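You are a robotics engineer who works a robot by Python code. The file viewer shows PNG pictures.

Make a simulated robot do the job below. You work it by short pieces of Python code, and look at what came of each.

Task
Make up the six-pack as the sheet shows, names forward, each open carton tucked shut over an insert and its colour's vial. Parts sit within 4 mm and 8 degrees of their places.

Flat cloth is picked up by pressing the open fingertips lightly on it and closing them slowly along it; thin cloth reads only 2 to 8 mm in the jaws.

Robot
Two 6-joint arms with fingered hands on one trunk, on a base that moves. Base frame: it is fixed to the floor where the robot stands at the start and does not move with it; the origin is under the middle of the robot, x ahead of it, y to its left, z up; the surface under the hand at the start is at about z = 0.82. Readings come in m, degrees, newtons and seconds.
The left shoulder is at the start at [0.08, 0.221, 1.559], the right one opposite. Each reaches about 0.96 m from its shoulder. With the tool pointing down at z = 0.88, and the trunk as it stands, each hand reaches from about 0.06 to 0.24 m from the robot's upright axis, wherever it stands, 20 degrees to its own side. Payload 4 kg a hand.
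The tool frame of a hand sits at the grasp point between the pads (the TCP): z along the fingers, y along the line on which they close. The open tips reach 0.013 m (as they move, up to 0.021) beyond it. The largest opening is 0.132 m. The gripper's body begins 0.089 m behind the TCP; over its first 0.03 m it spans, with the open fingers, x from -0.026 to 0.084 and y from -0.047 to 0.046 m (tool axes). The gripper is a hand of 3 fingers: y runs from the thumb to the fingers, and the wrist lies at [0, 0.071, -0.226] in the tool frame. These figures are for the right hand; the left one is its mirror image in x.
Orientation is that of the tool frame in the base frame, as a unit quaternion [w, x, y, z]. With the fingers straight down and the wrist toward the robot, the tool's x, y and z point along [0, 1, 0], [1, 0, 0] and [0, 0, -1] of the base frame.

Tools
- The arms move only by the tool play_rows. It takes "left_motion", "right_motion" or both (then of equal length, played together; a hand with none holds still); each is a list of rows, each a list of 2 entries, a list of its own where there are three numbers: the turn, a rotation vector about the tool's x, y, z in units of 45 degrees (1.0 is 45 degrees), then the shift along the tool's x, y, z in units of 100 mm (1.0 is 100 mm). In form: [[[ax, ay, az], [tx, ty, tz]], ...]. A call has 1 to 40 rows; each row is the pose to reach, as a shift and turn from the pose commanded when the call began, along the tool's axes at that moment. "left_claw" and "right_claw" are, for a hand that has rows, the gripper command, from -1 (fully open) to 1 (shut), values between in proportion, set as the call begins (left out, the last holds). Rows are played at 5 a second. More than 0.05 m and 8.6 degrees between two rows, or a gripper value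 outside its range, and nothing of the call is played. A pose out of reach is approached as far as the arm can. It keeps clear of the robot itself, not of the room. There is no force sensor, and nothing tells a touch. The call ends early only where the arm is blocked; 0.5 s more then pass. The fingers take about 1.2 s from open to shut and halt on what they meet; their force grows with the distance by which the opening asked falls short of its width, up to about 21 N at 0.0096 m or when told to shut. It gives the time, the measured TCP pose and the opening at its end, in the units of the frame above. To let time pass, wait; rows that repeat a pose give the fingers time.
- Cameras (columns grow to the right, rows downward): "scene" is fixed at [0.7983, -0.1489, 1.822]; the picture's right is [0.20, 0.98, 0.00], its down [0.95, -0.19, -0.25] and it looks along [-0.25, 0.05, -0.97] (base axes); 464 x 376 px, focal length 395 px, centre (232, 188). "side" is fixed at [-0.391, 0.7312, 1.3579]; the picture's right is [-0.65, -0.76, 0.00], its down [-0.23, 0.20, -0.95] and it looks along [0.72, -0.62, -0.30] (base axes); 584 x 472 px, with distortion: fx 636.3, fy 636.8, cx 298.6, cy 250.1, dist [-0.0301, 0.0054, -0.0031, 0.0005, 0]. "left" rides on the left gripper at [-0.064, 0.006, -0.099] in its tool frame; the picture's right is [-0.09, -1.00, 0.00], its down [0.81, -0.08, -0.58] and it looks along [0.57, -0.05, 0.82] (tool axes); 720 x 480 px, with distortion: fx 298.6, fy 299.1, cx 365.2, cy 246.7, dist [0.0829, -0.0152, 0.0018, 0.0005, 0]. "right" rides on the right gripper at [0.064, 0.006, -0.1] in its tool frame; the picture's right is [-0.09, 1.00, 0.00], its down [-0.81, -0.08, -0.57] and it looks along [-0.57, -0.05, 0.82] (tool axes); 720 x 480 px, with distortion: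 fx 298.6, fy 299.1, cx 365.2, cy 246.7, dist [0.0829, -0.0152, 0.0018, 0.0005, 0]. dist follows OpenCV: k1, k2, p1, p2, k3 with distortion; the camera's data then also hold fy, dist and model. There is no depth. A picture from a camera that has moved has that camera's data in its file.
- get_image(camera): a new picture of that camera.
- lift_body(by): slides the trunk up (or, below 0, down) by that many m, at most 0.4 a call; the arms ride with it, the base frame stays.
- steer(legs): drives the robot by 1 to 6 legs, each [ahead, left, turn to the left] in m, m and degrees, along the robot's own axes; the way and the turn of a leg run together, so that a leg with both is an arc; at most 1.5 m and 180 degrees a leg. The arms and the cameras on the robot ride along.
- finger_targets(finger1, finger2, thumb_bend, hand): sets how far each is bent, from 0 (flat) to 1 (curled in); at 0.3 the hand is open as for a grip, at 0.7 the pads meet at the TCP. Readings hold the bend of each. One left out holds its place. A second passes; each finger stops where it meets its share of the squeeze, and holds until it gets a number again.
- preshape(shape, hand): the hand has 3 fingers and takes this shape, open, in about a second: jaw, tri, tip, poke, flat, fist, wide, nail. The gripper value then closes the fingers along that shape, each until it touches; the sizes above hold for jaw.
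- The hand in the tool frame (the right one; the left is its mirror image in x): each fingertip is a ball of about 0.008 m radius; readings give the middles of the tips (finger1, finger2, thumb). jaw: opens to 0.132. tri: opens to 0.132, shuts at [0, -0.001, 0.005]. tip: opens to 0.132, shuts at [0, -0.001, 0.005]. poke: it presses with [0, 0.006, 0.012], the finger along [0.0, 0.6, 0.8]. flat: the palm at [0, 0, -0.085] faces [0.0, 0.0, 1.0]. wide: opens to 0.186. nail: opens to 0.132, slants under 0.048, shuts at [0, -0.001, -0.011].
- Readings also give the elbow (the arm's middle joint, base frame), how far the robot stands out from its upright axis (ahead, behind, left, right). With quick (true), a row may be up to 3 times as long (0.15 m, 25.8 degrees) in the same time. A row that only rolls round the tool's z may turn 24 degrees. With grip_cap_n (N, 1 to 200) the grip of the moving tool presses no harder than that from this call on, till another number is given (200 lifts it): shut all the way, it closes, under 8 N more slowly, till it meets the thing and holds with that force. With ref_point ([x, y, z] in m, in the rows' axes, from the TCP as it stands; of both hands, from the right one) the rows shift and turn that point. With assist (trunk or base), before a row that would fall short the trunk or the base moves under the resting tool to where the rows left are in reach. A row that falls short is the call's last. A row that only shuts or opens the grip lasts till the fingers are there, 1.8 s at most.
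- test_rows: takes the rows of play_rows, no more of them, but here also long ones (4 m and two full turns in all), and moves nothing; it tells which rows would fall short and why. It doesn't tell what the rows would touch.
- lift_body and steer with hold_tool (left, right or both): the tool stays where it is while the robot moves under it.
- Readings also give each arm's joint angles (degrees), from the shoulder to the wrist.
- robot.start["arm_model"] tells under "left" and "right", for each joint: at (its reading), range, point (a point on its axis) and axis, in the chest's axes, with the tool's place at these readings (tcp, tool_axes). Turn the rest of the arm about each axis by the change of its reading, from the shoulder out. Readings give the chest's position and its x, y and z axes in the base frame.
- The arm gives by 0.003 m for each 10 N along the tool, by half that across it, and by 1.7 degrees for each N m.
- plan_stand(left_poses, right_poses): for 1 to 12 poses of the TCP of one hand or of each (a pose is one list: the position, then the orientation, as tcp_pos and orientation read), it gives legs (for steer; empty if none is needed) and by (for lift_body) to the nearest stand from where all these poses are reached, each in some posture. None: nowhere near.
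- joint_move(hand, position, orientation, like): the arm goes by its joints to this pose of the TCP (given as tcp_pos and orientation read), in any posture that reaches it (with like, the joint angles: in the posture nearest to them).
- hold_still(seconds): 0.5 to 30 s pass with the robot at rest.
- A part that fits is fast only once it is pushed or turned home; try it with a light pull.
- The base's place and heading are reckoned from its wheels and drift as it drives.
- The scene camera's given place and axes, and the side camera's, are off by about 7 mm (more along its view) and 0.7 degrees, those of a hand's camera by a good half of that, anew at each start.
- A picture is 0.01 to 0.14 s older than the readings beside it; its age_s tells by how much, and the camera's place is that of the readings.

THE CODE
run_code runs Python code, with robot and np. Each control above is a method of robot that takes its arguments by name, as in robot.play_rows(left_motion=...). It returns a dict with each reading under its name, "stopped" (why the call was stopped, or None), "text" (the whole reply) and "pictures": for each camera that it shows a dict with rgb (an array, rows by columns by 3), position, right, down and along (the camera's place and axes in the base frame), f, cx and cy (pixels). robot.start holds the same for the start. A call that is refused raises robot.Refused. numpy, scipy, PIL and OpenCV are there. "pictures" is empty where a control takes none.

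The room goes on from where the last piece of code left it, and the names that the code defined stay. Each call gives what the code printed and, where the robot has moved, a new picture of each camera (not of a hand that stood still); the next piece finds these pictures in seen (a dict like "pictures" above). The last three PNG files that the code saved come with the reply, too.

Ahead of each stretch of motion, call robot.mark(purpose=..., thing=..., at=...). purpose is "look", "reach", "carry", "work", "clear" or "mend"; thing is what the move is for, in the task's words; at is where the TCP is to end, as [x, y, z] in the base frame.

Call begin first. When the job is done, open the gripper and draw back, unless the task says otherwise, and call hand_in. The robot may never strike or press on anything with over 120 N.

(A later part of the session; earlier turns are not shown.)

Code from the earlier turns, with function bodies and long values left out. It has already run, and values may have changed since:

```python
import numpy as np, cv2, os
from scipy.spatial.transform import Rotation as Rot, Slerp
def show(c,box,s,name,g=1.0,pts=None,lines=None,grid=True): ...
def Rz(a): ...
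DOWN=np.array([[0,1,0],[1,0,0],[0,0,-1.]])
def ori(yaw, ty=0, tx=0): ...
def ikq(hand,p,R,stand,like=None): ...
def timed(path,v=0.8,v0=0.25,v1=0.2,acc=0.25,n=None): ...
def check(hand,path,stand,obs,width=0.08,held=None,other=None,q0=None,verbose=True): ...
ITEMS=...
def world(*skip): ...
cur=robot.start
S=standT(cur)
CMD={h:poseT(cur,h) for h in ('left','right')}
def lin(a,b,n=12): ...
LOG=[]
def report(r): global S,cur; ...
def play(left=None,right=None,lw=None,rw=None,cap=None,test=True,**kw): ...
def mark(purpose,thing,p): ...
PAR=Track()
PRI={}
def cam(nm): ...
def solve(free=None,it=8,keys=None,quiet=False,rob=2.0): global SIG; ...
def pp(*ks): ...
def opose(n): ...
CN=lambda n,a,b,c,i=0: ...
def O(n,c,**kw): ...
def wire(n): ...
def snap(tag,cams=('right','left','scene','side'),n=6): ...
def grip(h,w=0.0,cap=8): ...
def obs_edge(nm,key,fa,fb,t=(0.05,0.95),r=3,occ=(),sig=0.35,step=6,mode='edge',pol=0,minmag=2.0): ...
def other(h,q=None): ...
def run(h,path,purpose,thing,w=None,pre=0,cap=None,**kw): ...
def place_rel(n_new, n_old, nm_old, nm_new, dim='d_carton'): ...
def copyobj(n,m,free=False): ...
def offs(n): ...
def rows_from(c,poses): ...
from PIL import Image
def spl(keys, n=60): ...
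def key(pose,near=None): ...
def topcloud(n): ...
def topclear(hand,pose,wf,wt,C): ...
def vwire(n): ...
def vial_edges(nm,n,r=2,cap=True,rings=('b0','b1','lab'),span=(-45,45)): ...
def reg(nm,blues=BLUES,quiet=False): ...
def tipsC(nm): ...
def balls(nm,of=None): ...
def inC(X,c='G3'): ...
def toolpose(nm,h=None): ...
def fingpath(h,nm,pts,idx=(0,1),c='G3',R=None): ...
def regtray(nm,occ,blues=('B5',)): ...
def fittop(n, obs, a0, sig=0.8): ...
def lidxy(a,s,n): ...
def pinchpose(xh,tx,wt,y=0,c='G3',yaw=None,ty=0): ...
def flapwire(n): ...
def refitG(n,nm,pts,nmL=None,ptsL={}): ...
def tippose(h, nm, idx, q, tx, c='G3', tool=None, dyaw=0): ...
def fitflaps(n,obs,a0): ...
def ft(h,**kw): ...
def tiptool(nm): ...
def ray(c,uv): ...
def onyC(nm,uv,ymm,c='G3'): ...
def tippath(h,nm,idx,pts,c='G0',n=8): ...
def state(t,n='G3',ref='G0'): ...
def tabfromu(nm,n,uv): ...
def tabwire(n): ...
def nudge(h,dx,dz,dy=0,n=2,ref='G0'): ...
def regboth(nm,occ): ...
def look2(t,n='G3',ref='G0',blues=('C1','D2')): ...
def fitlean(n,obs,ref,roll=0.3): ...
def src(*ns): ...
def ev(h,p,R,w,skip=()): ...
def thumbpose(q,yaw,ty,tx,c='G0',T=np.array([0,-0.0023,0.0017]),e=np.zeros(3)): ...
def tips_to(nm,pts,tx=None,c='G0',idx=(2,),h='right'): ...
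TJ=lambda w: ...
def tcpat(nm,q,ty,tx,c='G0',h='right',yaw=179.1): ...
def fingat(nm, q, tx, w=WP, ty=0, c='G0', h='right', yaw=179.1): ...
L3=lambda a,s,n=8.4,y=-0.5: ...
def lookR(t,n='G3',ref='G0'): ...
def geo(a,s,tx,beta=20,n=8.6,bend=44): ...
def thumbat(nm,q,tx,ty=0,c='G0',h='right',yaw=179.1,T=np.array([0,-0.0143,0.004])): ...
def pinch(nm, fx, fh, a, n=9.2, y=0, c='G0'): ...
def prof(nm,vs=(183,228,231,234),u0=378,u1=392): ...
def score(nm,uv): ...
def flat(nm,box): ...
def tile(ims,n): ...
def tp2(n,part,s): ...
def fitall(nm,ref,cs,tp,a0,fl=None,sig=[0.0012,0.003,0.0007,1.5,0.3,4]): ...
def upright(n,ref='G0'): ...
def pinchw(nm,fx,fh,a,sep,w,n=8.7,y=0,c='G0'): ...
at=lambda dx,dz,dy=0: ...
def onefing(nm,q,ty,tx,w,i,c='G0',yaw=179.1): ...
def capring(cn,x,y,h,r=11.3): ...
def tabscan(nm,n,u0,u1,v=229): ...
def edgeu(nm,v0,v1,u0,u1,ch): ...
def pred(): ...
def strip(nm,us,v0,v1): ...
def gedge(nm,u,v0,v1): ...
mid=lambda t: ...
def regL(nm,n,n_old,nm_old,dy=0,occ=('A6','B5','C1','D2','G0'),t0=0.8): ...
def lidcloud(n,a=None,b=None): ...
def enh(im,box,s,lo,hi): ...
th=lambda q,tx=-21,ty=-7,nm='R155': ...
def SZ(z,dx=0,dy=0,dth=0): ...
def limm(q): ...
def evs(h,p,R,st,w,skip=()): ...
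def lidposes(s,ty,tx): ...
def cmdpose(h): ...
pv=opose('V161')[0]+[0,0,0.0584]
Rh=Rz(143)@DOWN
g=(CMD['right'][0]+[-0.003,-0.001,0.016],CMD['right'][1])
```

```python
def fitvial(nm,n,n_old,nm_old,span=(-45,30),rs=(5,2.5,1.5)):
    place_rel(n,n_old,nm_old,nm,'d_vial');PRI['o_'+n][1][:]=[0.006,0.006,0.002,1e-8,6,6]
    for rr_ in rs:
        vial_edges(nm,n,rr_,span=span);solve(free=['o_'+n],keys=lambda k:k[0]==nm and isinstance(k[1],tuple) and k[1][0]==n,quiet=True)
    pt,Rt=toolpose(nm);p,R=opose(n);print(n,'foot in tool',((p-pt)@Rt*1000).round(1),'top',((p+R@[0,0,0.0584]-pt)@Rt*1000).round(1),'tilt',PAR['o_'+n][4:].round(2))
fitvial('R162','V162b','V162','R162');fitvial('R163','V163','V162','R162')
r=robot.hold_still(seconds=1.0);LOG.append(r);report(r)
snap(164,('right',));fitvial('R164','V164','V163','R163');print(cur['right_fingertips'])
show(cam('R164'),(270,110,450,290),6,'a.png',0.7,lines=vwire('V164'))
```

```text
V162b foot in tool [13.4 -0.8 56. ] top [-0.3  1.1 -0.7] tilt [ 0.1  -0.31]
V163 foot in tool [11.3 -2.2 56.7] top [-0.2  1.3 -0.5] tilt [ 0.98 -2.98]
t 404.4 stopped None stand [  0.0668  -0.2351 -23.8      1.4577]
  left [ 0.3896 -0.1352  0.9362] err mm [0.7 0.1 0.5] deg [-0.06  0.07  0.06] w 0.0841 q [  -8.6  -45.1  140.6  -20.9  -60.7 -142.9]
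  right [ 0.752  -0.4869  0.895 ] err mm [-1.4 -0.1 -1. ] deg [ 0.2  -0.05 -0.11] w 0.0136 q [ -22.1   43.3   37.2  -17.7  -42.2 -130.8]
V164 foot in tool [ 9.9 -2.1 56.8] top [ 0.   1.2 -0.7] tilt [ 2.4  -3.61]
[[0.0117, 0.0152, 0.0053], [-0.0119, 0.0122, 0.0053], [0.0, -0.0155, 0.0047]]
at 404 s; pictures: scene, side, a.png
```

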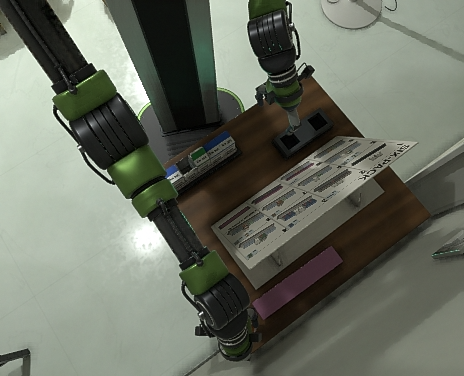

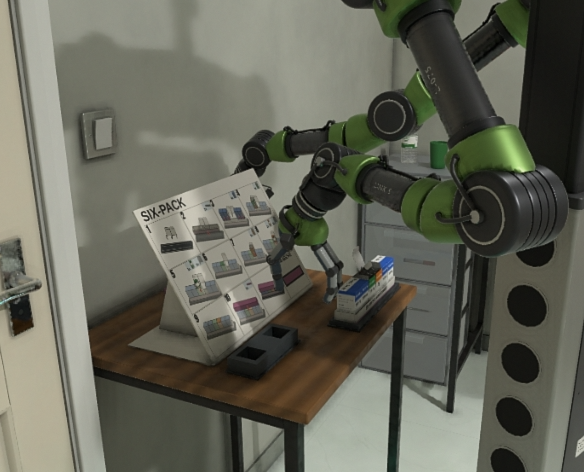

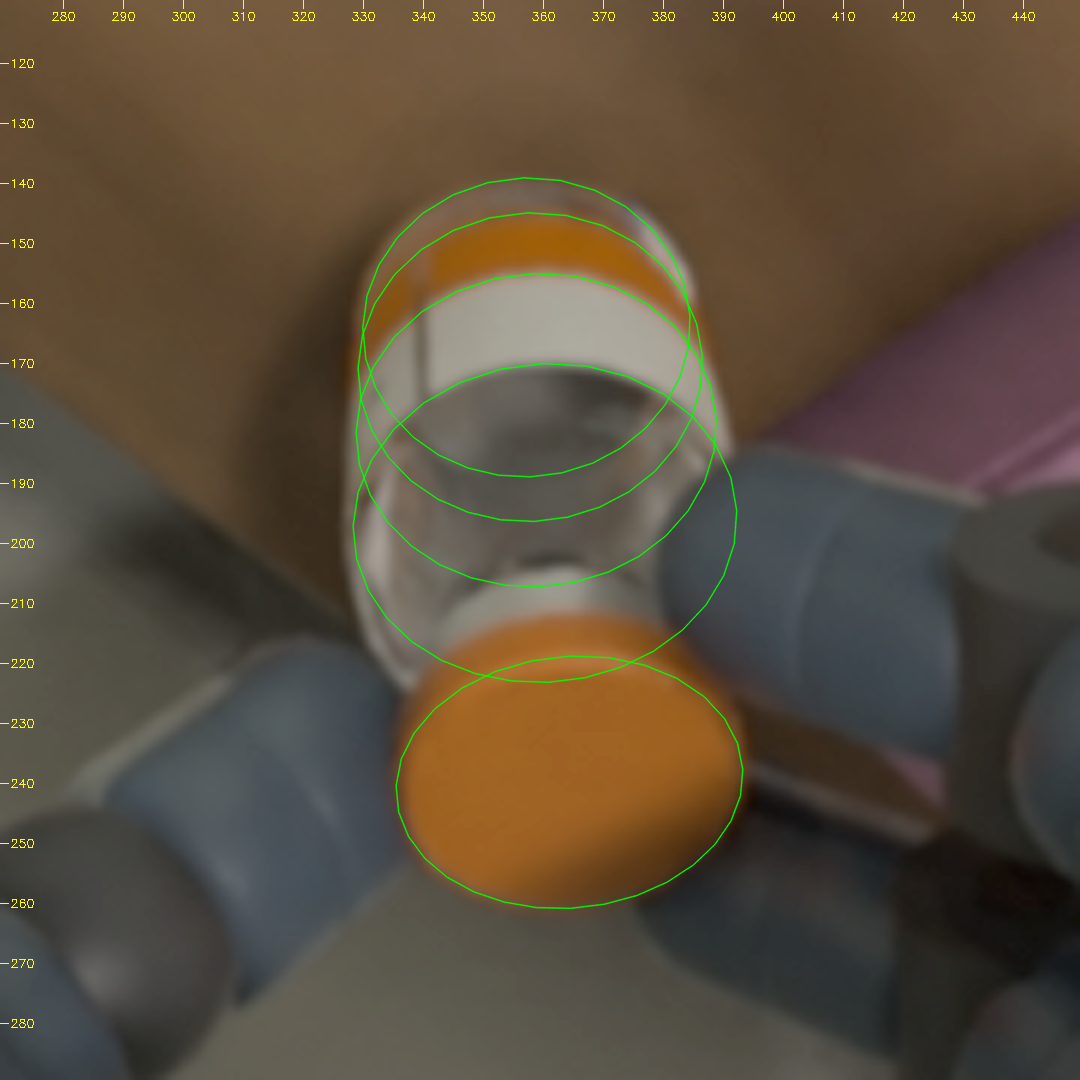

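```python
copyobj('O0','O4');PAR['a_O4'][:]=[116.3,29,106,108];C=topcloud('O4');C['green']=lidcloud('G5',46,99);C['lid']=lidcloud('O4');C.pop('tab')
pc0,Rc0=opose('O4')
for yaw in (115,125,135,145,155):
    R=ori(yaw,-4)
    for hh in (0.024,0.020,0.017):
        p=pc0+Rc0@[-0.0015,-0.0018,0.0668+hh]-R@[0,0.0012,-0.0006]
        print(yaw,hh,topclear('right',(p,R),0.0135,0.0158,C),topclear('right',(p,R),0.0185,0.0195,C)['lid'],ikq('right',p,R,S).round(0))
hv=(np.array([[x,0,z] for x,z in ((0.003,0.02),(0.005,0.033),(0.007,0.046))]),np.full(3,0.0175))
RH=ori(135,-6,0.8);pH=pc0+Rc0@[-0.0005,-0.0005,0.0668+0.0584+0.012]-RH@[0,0.0012,-0.0006]
k0=key(CMD['right'],140);kH=list(pH)+[135,-6,0.8]
path=spl([k0,[0.735,-0.497,0.915,143,-15,-1],[0.66,-0.512,0.94,142,-17,-2],[0.55,-0.51,0.962,140,-15,-2],[0.43,-0.49,0.98,137,-10,-1],[0.362,-0.445,0.982,135,-7,0],[pH[0]-0.001,pH[1]-0.015,0.979,135,-6,0.8],kH],n=120)
check('right',path,S,world(),0.014,held=hv,other=other('right'))
tp=timed(path,v=0.6,v0=0.1,v1=0.08,acc=0.1);print(len(tp));print(robot.test_rows(right_motion=rows_from(CMD['right'],tp))['text'])
```

```text
115 0.024 {'lid': 11.8, 'fL': 2.4, 'fR': 1.6, 'rim': 9.4, 'green': -3.7} 10.3 [ -53.  -14.  120.  -41. -102.  -95.]
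115 0.02 {'lid': 10.0, 'fL': -0.1, 'fR': -1.0, 'rim': 5.5, 'green': -6.4} 8.6 [ -53.  -14.  119.  -41. -101.  -95.]
115 0.017 {'lid': 8.7, 'fL': -1.9, 'fR': -3.2, 'rim': 2.5, 'green': -7.6} 7.2 [ -53.  -14.  119.  -41. -101.  -94.]
125 0.024 {'lid': 9.3, 'fL': 1.9, 'fR': 2.7, 'rim': 9.4, 'green': -6.6} 7.6 [ -52.  -16.  122.  -39.  -95. -103.]
125 0.02 {'lid': 7.6, 'fL': -0.4, 'fR': 0.2, 'rim': 5.4, 'green': -7.4} 5.8 [ -52.  -16.  121.  -39.  -94. -102.]
125 0.017 {'lid': 6.2, 'fL': -2.3, 'fR': -1.7, 'rim': 2.4, 'green': -7.3} 4.5 [ -52.  -16.  121.  -39.  -94. -102.]
135 0.024 {'lid': 4.3, 'fL': 1.8, 'fR': 4.2, 'rim': 9.4, 'green': -5.8} 4.0 [ -51.  -18.  123.  -36.  -88. -111.]
135 0.02 {'lid': 3.0, 'fL': -0.6, 'fR': 1.9, 'rim': 5.4, 'green': -5.9} 2.8 [ -51.  -18.  122.  -36.  -88. -111.]
135 0.017 {'lid': 1.9, 'fL': -2.2, 'fR': 0.2, 'rim': 2.4, 'green': -7.0} 1.5 [ -51.  -18.  122.  -36.  -87. -110.]
145 0.024 {'lid': -1.4, 'fL': 2.0, 'fR': 6.2, 'rim': 9.4, 'green': -3.1} -2.4 [ -49.  -19.  124.  -32.  -81. -120.]
145 0.02 {'lid': -2.1, 'fL': -0.3, 'fR': 4.1, 'rim': 5.4, 'green': -3.5} -2.9 [ -49.  -19.  124.  -32.  -81. -120.]
145 0.017 {'lid': -3.4, 'fL': -1.6, 'fR': 2.9, 'rim': 2.4, 'green': -3.7} -4.0 [ -49.  -19.  123.  -33.  -80. -120.]
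155 0.024 {'lid': -6.4, 'fL': 2.7, 'fR': 8.5, 'rim': 9.4, 'green': -0.2} -7.6 [ -47.  -21.  125.  -27.  -75. -130.]
155 0.02 {'lid': -6.7, 'fL': 0.6, 'fR': 7.0, 'rim': 5.4, 'green': -0.5} -8.5 [ -47.  -21.  125.  -27.  -75. -130.]
155 0.017 {'lid': -7.9, 'fL': -0.4, 'fR': 5.9, 'rim': 2.5, 'green': -0.4} -8.5 [ -47.  -21.  124.  -27.  -74. -130.]
right len 9.9 qmin [ -51.  -18.   38.  -37.  -93. -142.] qmax [ -17.   42.  134.   -8.  -43. -114.] near {'sheet': (0.024, 0, 28), 'wall': (0.019, 0, 21), 'table': (0.012, 0, 27), 'lid': (0.016, 0, 27), 'A6': (0.021, 50, 27), 'B5': (0.011, 59, 27), 'G3_body': (0.015, 59, 27), 'G3_lid': (0.006, 59, 27), 'O4_body': (0.005, 59, 27), 'O4_flaps': (-0.006, 59, 27), 'O4_lid': (0.01, 59, 27)}
23
every row is in reach
right fingertips at the last pose, as now bent (base frame): [[0.459, -0.216, 0.96], [0.47, -0.195, 0.963], [0.492, -0.216, 0.963]]
at 404 s; pictures: scene, side
```

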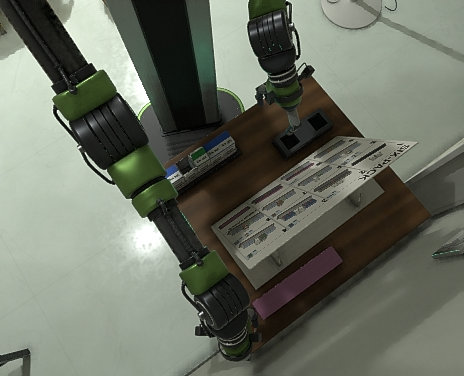

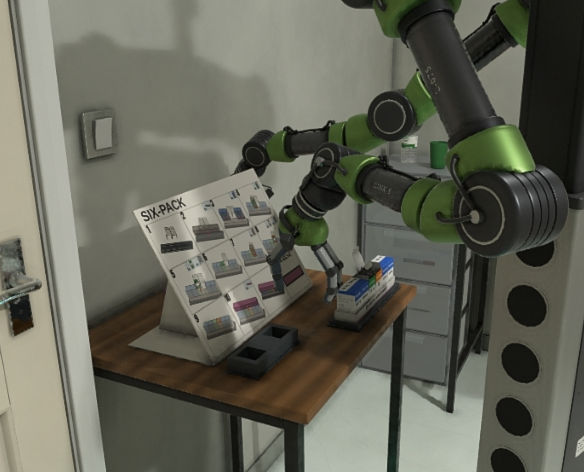

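```python
kH=[pH[0],pH[1],pH[2]+0.003,134,-6,0.8]
path=spl([k0,[0.735,-0.497,0.915,143,-15,-1],[0.66,-0.512,0.94,142,-17,-2],[0.55,-0.51,0.962,140,-15,-2],[0.43,-0.49,0.98,137,-10,-1],[0.362,-0.445,0.983,134,-7,0],[pH[0]-0.001,pH[1]-0.015,0.98,134,-6,0.8],kH],n=120)
run('right',path,'carry','orange vial',v=0.6,v0=0.1,v1=0.08,acc=0.1)
snap(165,('right','left','side'));reg('R165');print(cur['right_fingertips'])
fitvial('R165','V165','V164','R164',rs=(9,5,2.5,1.5))
print('foot',inC(opose('V165')[0],'O4'))
show(cam('R165'),(240,60,480,290),4.5,'a.png',0.7,lines=vwire('V165')+wire('O4')[1:2])
show(cam('L165'),(270,360,370,470),9,'b.png',0.7)
```

```text
t 410.0 stopped None stand [  0.0668  -0.2351 -23.8      1.4581]
  left [ 0.3898 -0.1354  0.9364] err mm [ 0.9 -0.1  0.7] deg [-0.   -0.02  0.06] w 0.0841 q [  -8.5  -44.9  140.5  -20.8  -60.8 -143. ]
  right [ 0.3519 -0.3852  0.9681] err mm [ 1.4  1.2 -0.7] deg [ 0.42 -0.   -0.14] w 0.0137 q [ -51.3  -15.5  129.6  -36.9  -93.8 -113.7]
R165 4 fixes, rest mm 0.1 [-0.91  0.5   0.02  0.01  0.03  0.05]
[[0.0117, 0.0152, 0.0053], [-0.0119, 0.0122, 0.0053], [0.0, -0.0155, 0.0047]]
V165 foot in tool [ 9.8 -1.9 56.7] top [-0.   1.1 -0.8] tilt [-4.68 -0.04]
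foot [ 0.7 -3.7 15.4]
at 410 s; pictures: scene, right, side, a.png, b.png
```

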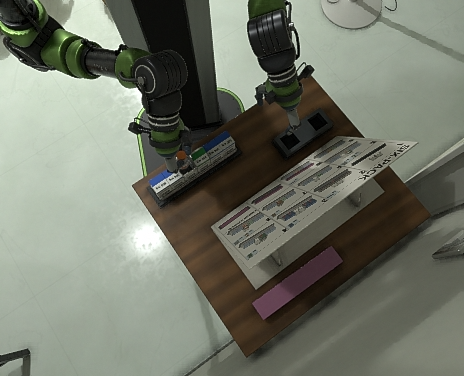

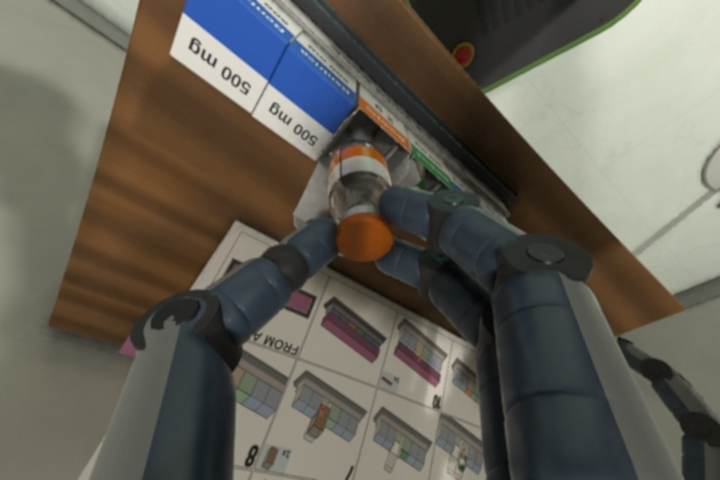

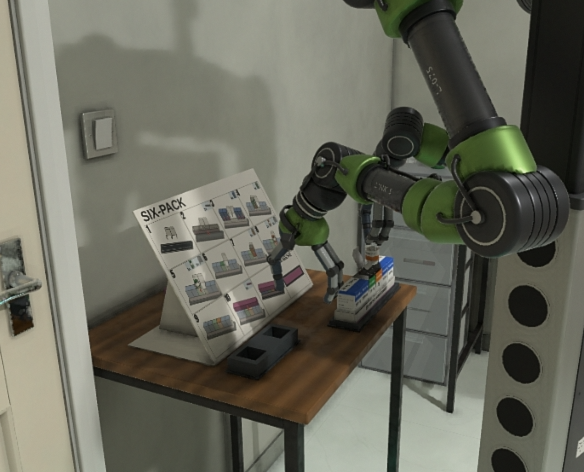

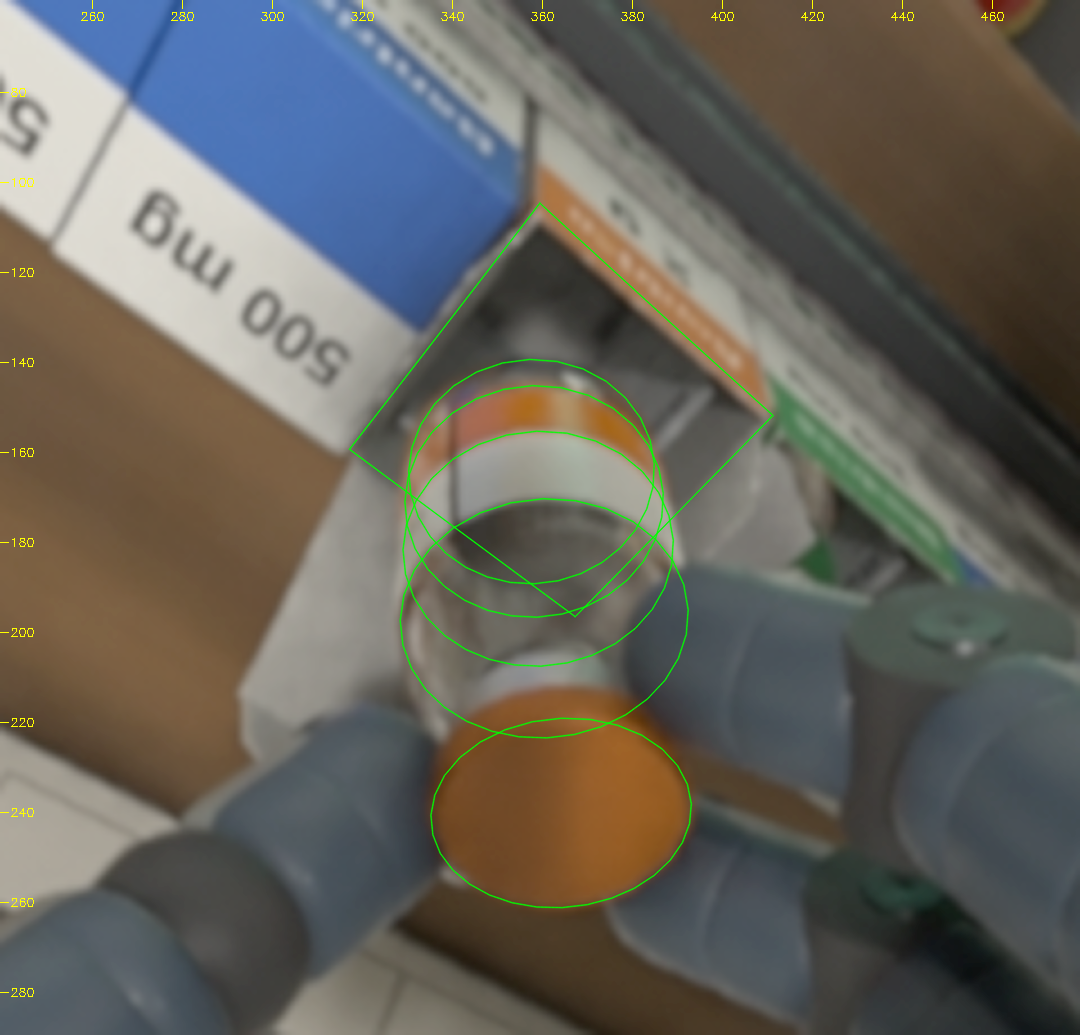

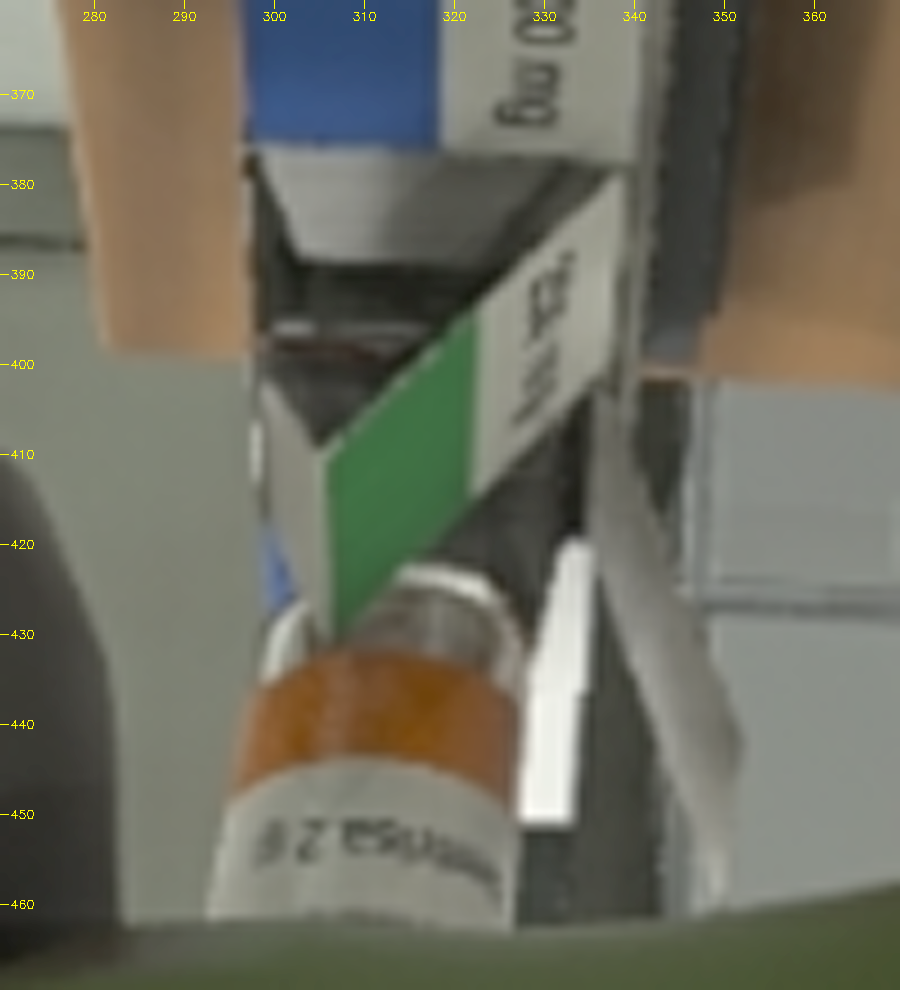

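```python
PRI['o_O4'][0][:]=PAR['o_O4'];PRI['o_O4'][1][:]=[0.001,0.001,1e-8,1,1e-8,1e-8]
O('O4',(-1,-1,1),R165=(358.8,106));O('O4',(1,-1,1),R165=(317.8,160))
for rr_ in (2.5,1.5):
    obs_edge('R165',('O4','v',-1,-1),CN('O4',-1,-1,0),CN('O4',-1,-1,1),r=rr_,t=(0.5,0.97),step=3)
    obs_edge('R165',('O4','front'),CN('O4',-1,-1,1),CN('O4',-1,1,1),r=rr_,t=(0.1,0.9))
    solve(free=['o_O4'],keys=lambda k:k[0]=='R165' and (k[1]=='O4' or k[1][0]=='O4'),quiet=rr_>1.6)
print(offs('O4')*1000,PAR['o_O4']);copyobj('O0','O4')
def vgoal(n,x,y,z,c='O4'):
    p,R=opose(c);po,Ro=opose(n);D=Rot.align_vectors([[0,0,1]],[Ro[:,2]])[0].as_matrix()
    return (p+R@[x,y,0.0668+z]+D@(CMD['right'][0]-po),D@CMD['right'][1])
g=vgoal('V165',-0.0003,-0.0003,0.003);print(np.round(key(g,135),4))
gm=vgoal('V165',-0.0001,-0.001,0.011)
play(right=[lin(CMD['right'],gm,3)[1],gm,lin(gm,g,3)[1],g])
snap(166,('right','left'));reg('R166')
fitvial('R166','V166','V165','R165',rs=(2.5,1.5));print('foot',inC(opose('V166')[0],'O4'))
reg('L166')
show(cam('R166'),(290,80,440,270),6,'a.png',0.7,lines=vwire('V166')[:1]+wire('O4')[1:2])
show(cam('L166'),(270,360,370,470),9,'b.png',0.7,lines=vwire('V166')[:3]+wire('O4')[1:2])
```

```text
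cost 6 blocks 4 bad []
[  0.0215 -20.3196   3.0797] [ 0.3513 -0.385   0.0083 -2.0208  0.      0.    ]
[  0.3501  -0.3875   0.9565 133.6074  -9.7154  -2.0695]
t 411.1 stopped None stand [  0.0668  -0.2351 -23.8      1.4581]
  left [ 0.3898 -0.1354  0.9364] err mm [ 0.9 -0.1  0.7] deg [-0.   -0.02  0.06] w 0.0841 q [  -8.5  -44.9  140.5  -20.8  -60.8 -143. ]
  right [ 0.3503 -0.3869  0.957 ] err mm [0.2 0.6 0.5] deg [ 0.35 -0.   -0.09] w 0.0137 q [ -47.7  -17.8  129.8  -32.   -88.8 -112.5]
R166 4 fixes, rest mm 0.1 [-0.75  0.77  0.84  0.04  0.    0.05]
V166 foot in tool [ 9.8 -1.9 56.7] top [-0.   1.2 -0.7] tilt [-0.19 -0.18]
foot [-0.6 -1.2  4.1]
L166 4 fixes, rest mm 0.3 [ 0.45  0.46  0.12  0.   -0.05  0.03]
at 411 s; pictures: scene, right, side, a.png, b.png
```

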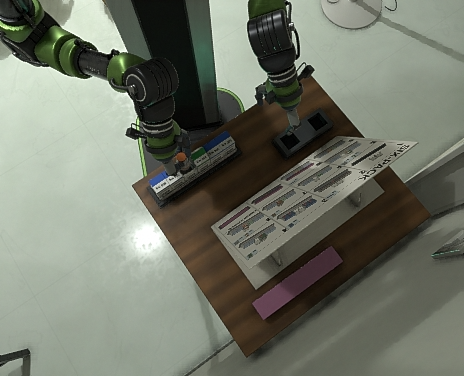

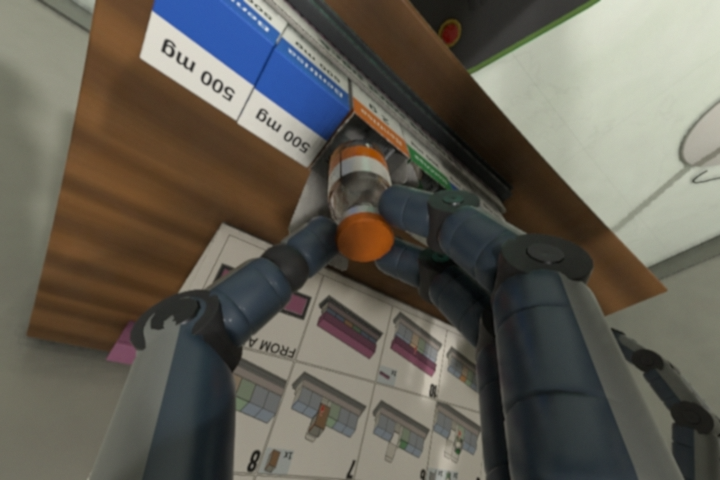

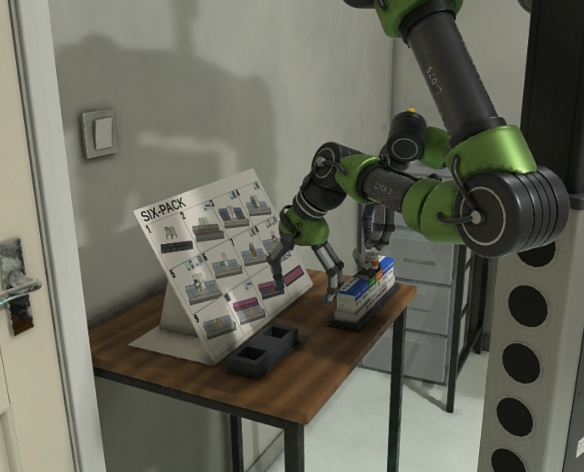

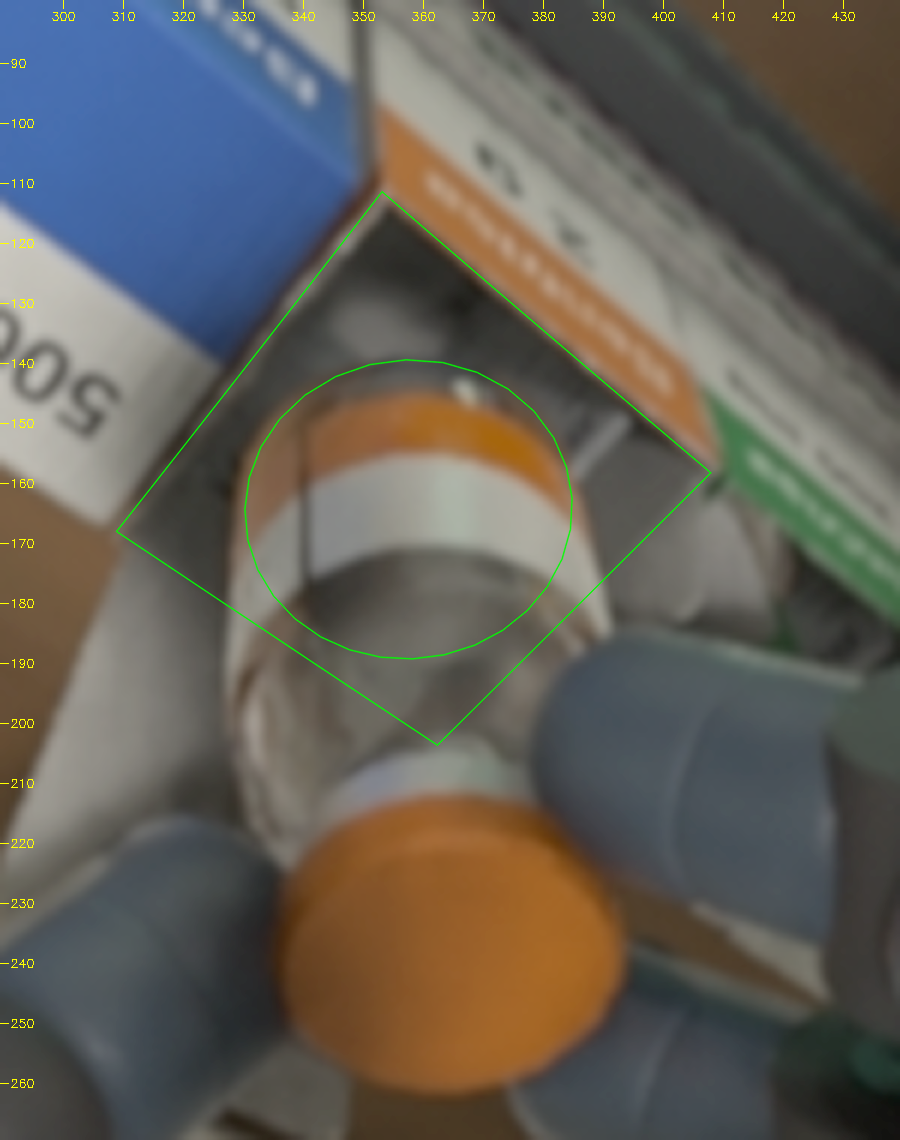

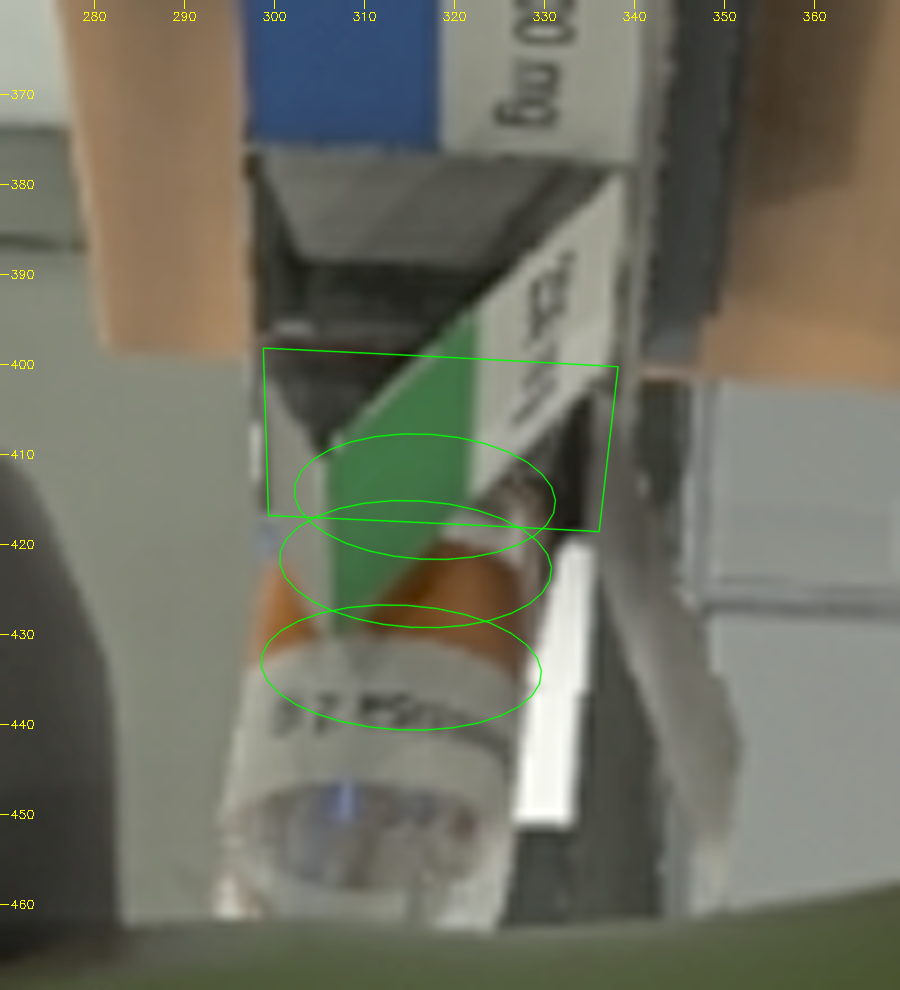

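```python
g1=vgoal('V166',0.0001,0.0,0.002);g2=vgoal('V166',0.0001,0.0,-0.007)
play(right=[g1]+lin(g1,g2,4)[1:])
snap(167,('right','left'));reg('R167')
fitvial('R167','V167','V166','R166',rs=(2.5,1.5));print('foot',inC(opose('V167')[0],'O4'))
show(cam('R167'),(290,80,440,270),6,'a.png',0.7,lines=vwire('V167')[:1]+wire('O4')[1:2])
```

```text
t 412.2 stopped None stand [  0.0668  -0.2351 -23.8      1.4581]
  left [ 0.3897 -0.1355  0.9364] err mm [ 0.8 -0.2  0.7] deg [-0.   -0.02  0.06] w 0.0841 q [  -8.5  -44.9  140.5  -20.8  -60.8 -143. ]
  right [ 0.3508 -0.3864  0.945 ] err mm [-0.2  0.1 -0.3] deg [ 0.13 -0.15 -0.09] w 0.0137 q [ -47.9  -18.3  128.1  -32.1  -87.1 -111.2]
R167 4 fixes, rest mm 0.1 [-0.27  0.62  0.45  0.02 -0.01  0.05]
V167 foot in tool [ 9.6 -2.1 56.7] top [ 0.   1.2 -0.8] tilt [-0.08 -0.48]
foot [-0.4 -0.5 -7.3]
at 412 s; pictures: scene, right, side, a.png
```

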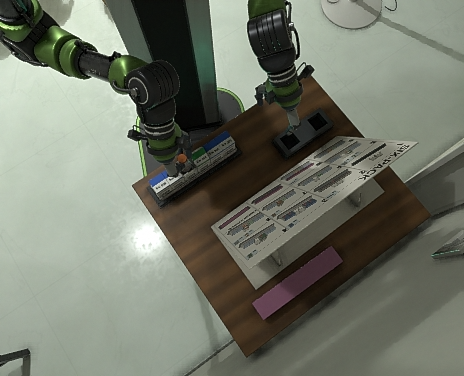

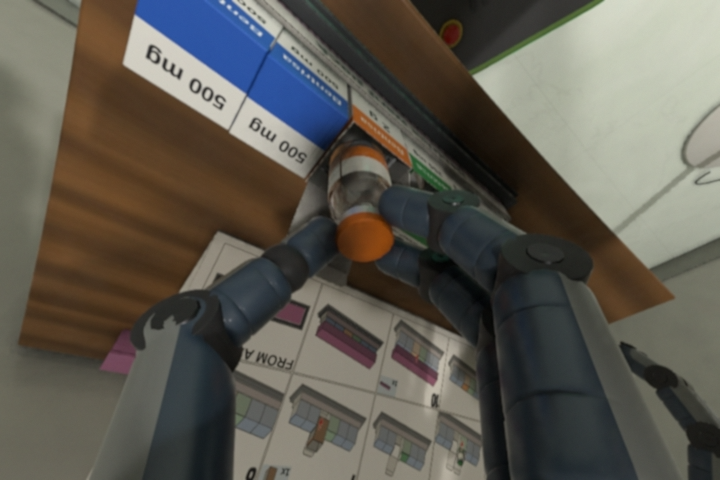

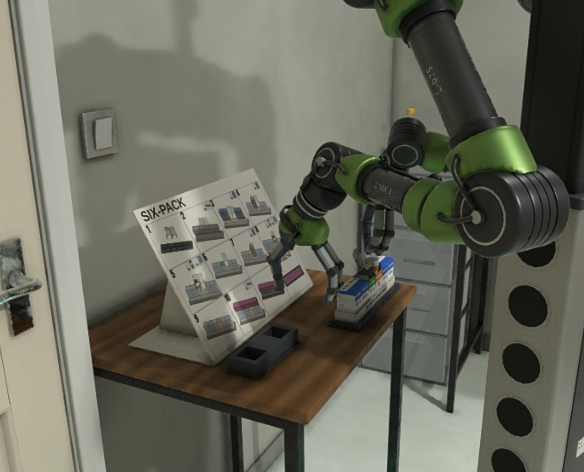

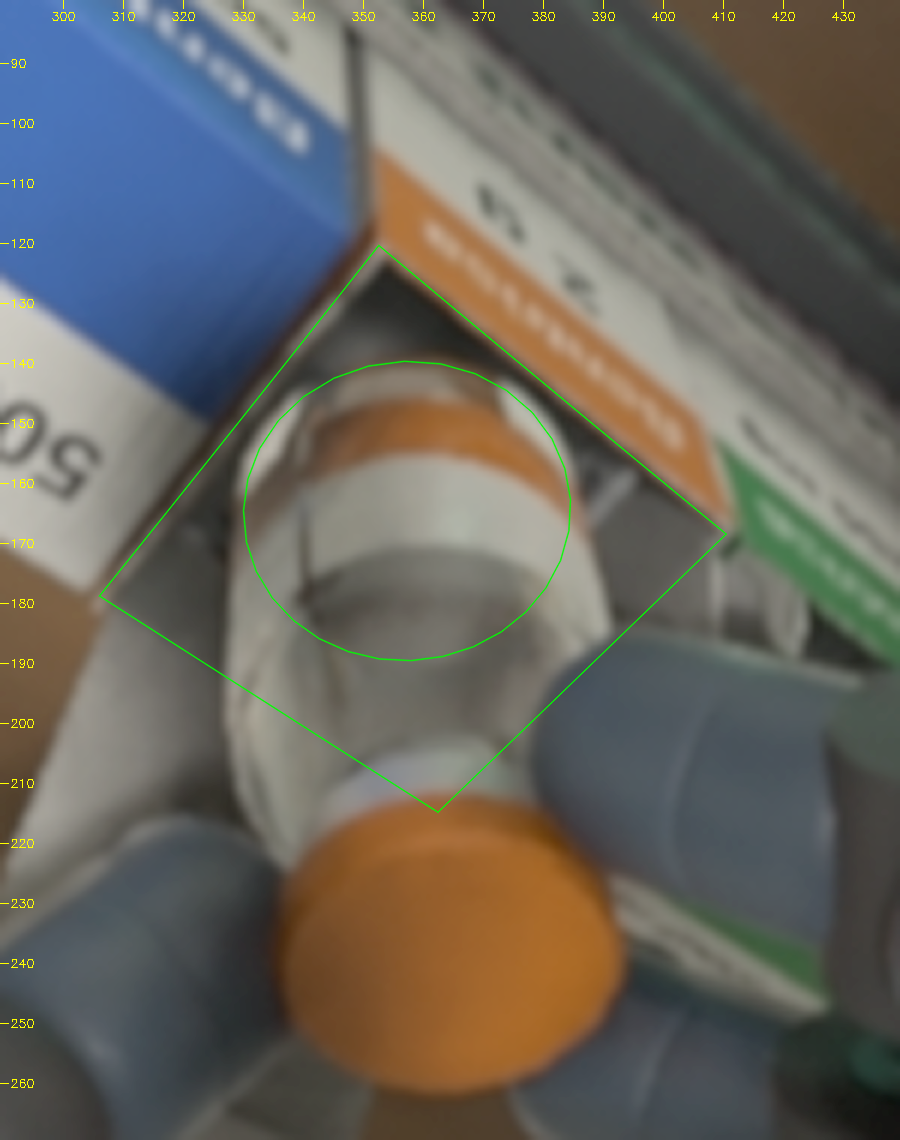

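```python
g1=vgoal('V167',-0.0016,-0.0017,-0.0105);g2=vgoal('V167',-0.0016,-0.0017,-0.021)
play(right=[g1]+lin(g1,g2,4)[1:])
snap(168,('right','left'));reg('R168');print(cur['right_fingertips'])
place_rel('V168','V167','R167','R168','d_vial');print('foot',inC(opose('V168')[0],'O4'))
show(cam('R168'),(290,90,440,280),6,'a.png',0.7,lines=vwire('V168')[2:]+wire('O4')[1:2])
show(cam('L168'),(270,360,370,470),9,'b.png',0.7)
```

```text
t 413.3 stopped None stand [  0.0668  -0.2351 -23.8      1.4581]
  left [ 0.3897 -0.1355  0.9364] err mm [ 0.8 -0.2  0.7] deg [-0.   -0.02  0.06] w 0.0841 q [  -8.5  -44.9  140.5  -20.8  -60.8 -143. ]
  right [ 0.3506 -0.3869  0.9331] err mm [0.4 0.9 1.4] deg [ 0.14 -0.24 -0.06] w 0.0137 q [ -47.4  -18.6  126.2  -31.6  -85.3 -110.5]
R168 4 fixes, rest mm 0.1 [-0.22  1.41  0.17  0.03 -0.01  0.05]
[[0.0117, 0.0152, 0.0053], [-0.0119, 0.0122, 0.0053], [0.0, -0.0155, 0.0047]]
foot [ -1.   -0.7 -21.2]
at 413 s; pictures: scene, right, side, a.png, b.png
```

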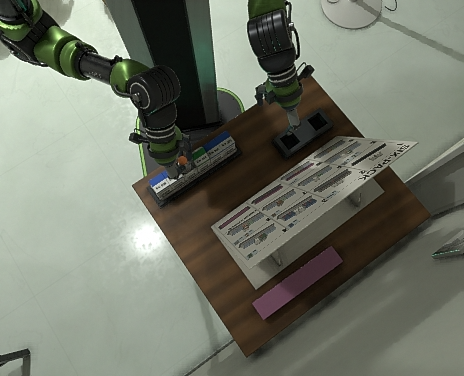

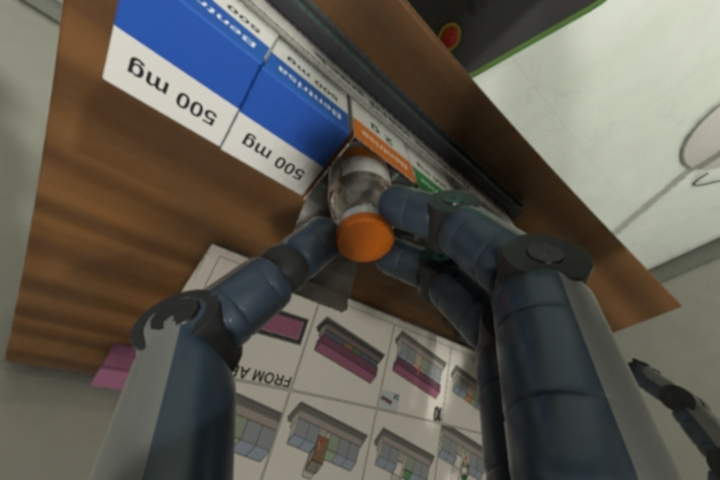

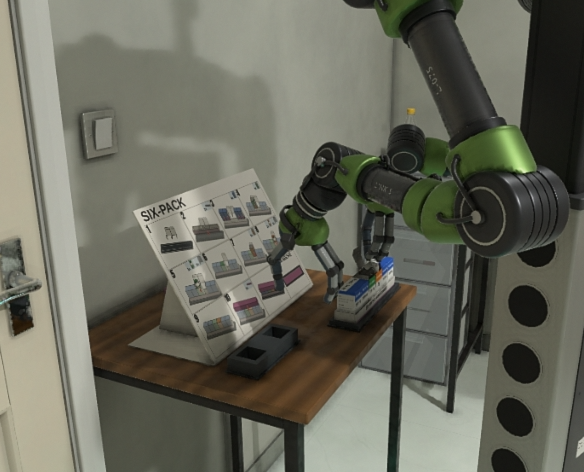

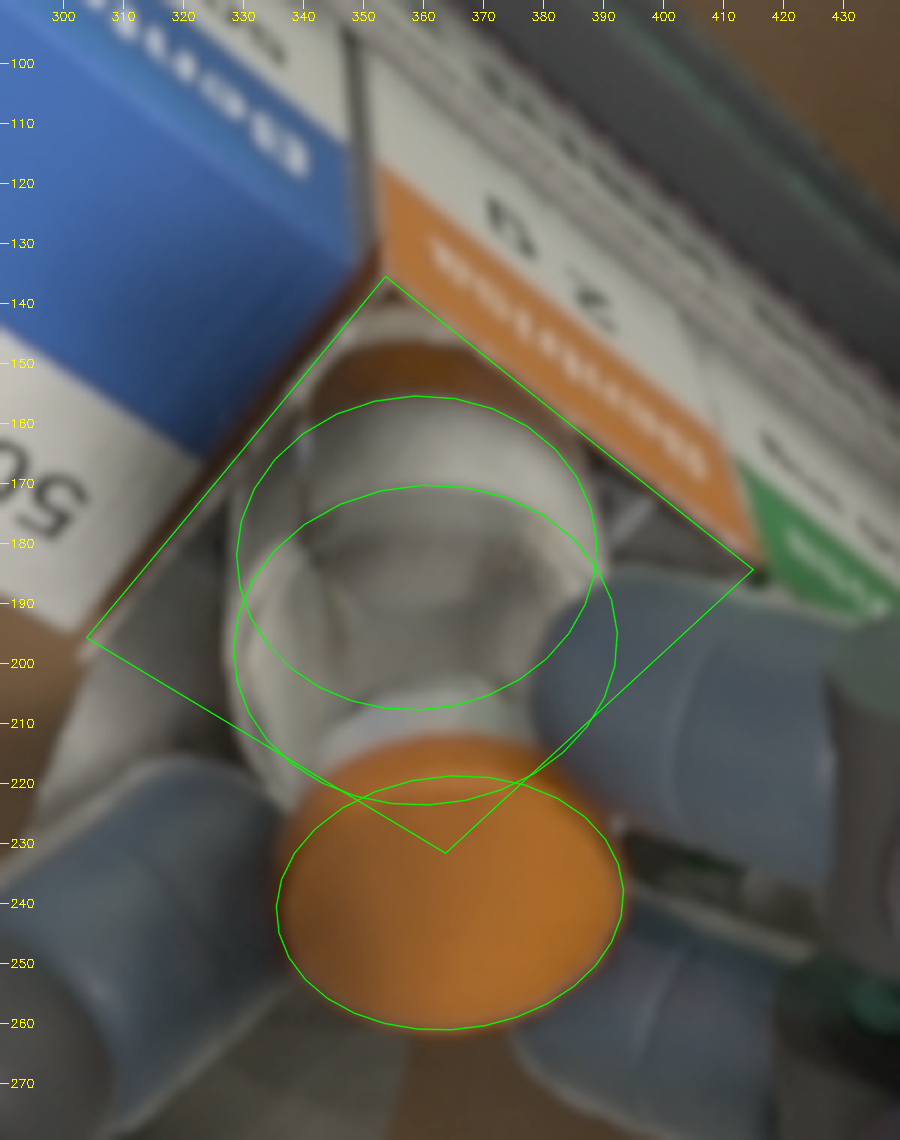

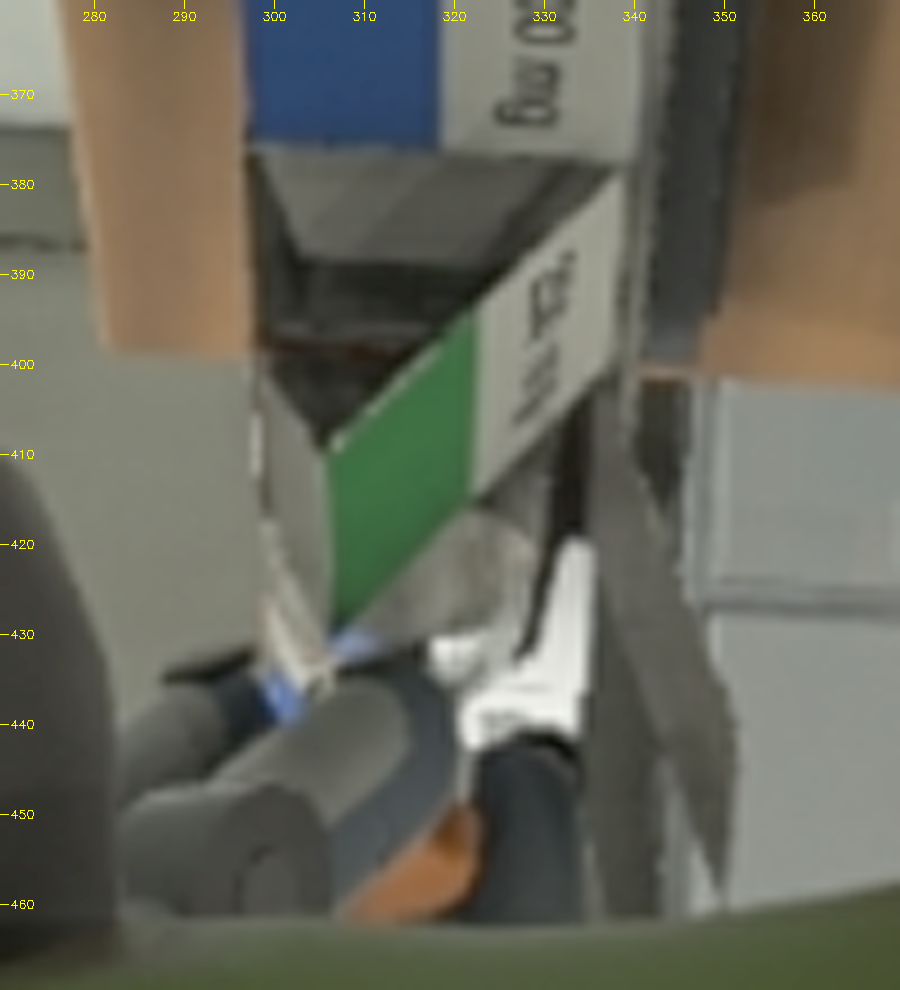

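```python
g2=(CMD['right'][0]+[-0.0003,0,-0.007],CMD['right'][1])
play(right=lin(CMD['right'],g2,4)[1:])
snap(169,('right','left'));reg('R169');print(cur['right_fingertips'])
place_rel('V169','V167','R167','R169','d_vial');print('foot',inC(opose('V169')[0],'O4'),inC(tipsC('R169'),'O4'))
show(cam('R169'),(290,100,460,290),6,'a.png',0.7,lines=vwire('V169')[2:]+wire('O4')[1:2])
show(cam('L169'),(270,360,370,470),9,'b.png',0.7)
```

```text
t 414.2 stopped None stand [  0.0668  -0.2351 -23.8      1.4581]
  left [ 0.3897 -0.1355  0.9364] err mm [ 0.8 -0.2  0.7] deg [-0.   -0.02  0.06] w 0.0841 q [  -8.5  -44.9  140.5  -20.8  -60.8 -143. ]
  right [ 0.3503 -0.3872  0.9254] err mm [0.3 0.6 0.7] deg [ 0.14 -0.24 -0.06] w 0.0137 q [ -47.2  -19.   125.2  -31.6  -84.  -109.9]
R169 4 fixes, rest mm 0.1 [-0.3   1.01  0.82  0.02 -0.02  0.06]
[[0.0117, 0.0152, 0.0053], [-0.0119, 0.0122, 0.0053], [0.0, -0.0155, 0.0047]]
foot [ -1.2  -1.6 -28.1] [[-19.1   0.6  23.3]
 [ -0.2  15.3  27.1]
 [ 11.1 -12.6  24.7]]
at 414 s; pictures: scene, right, side, a.png, b.png
```

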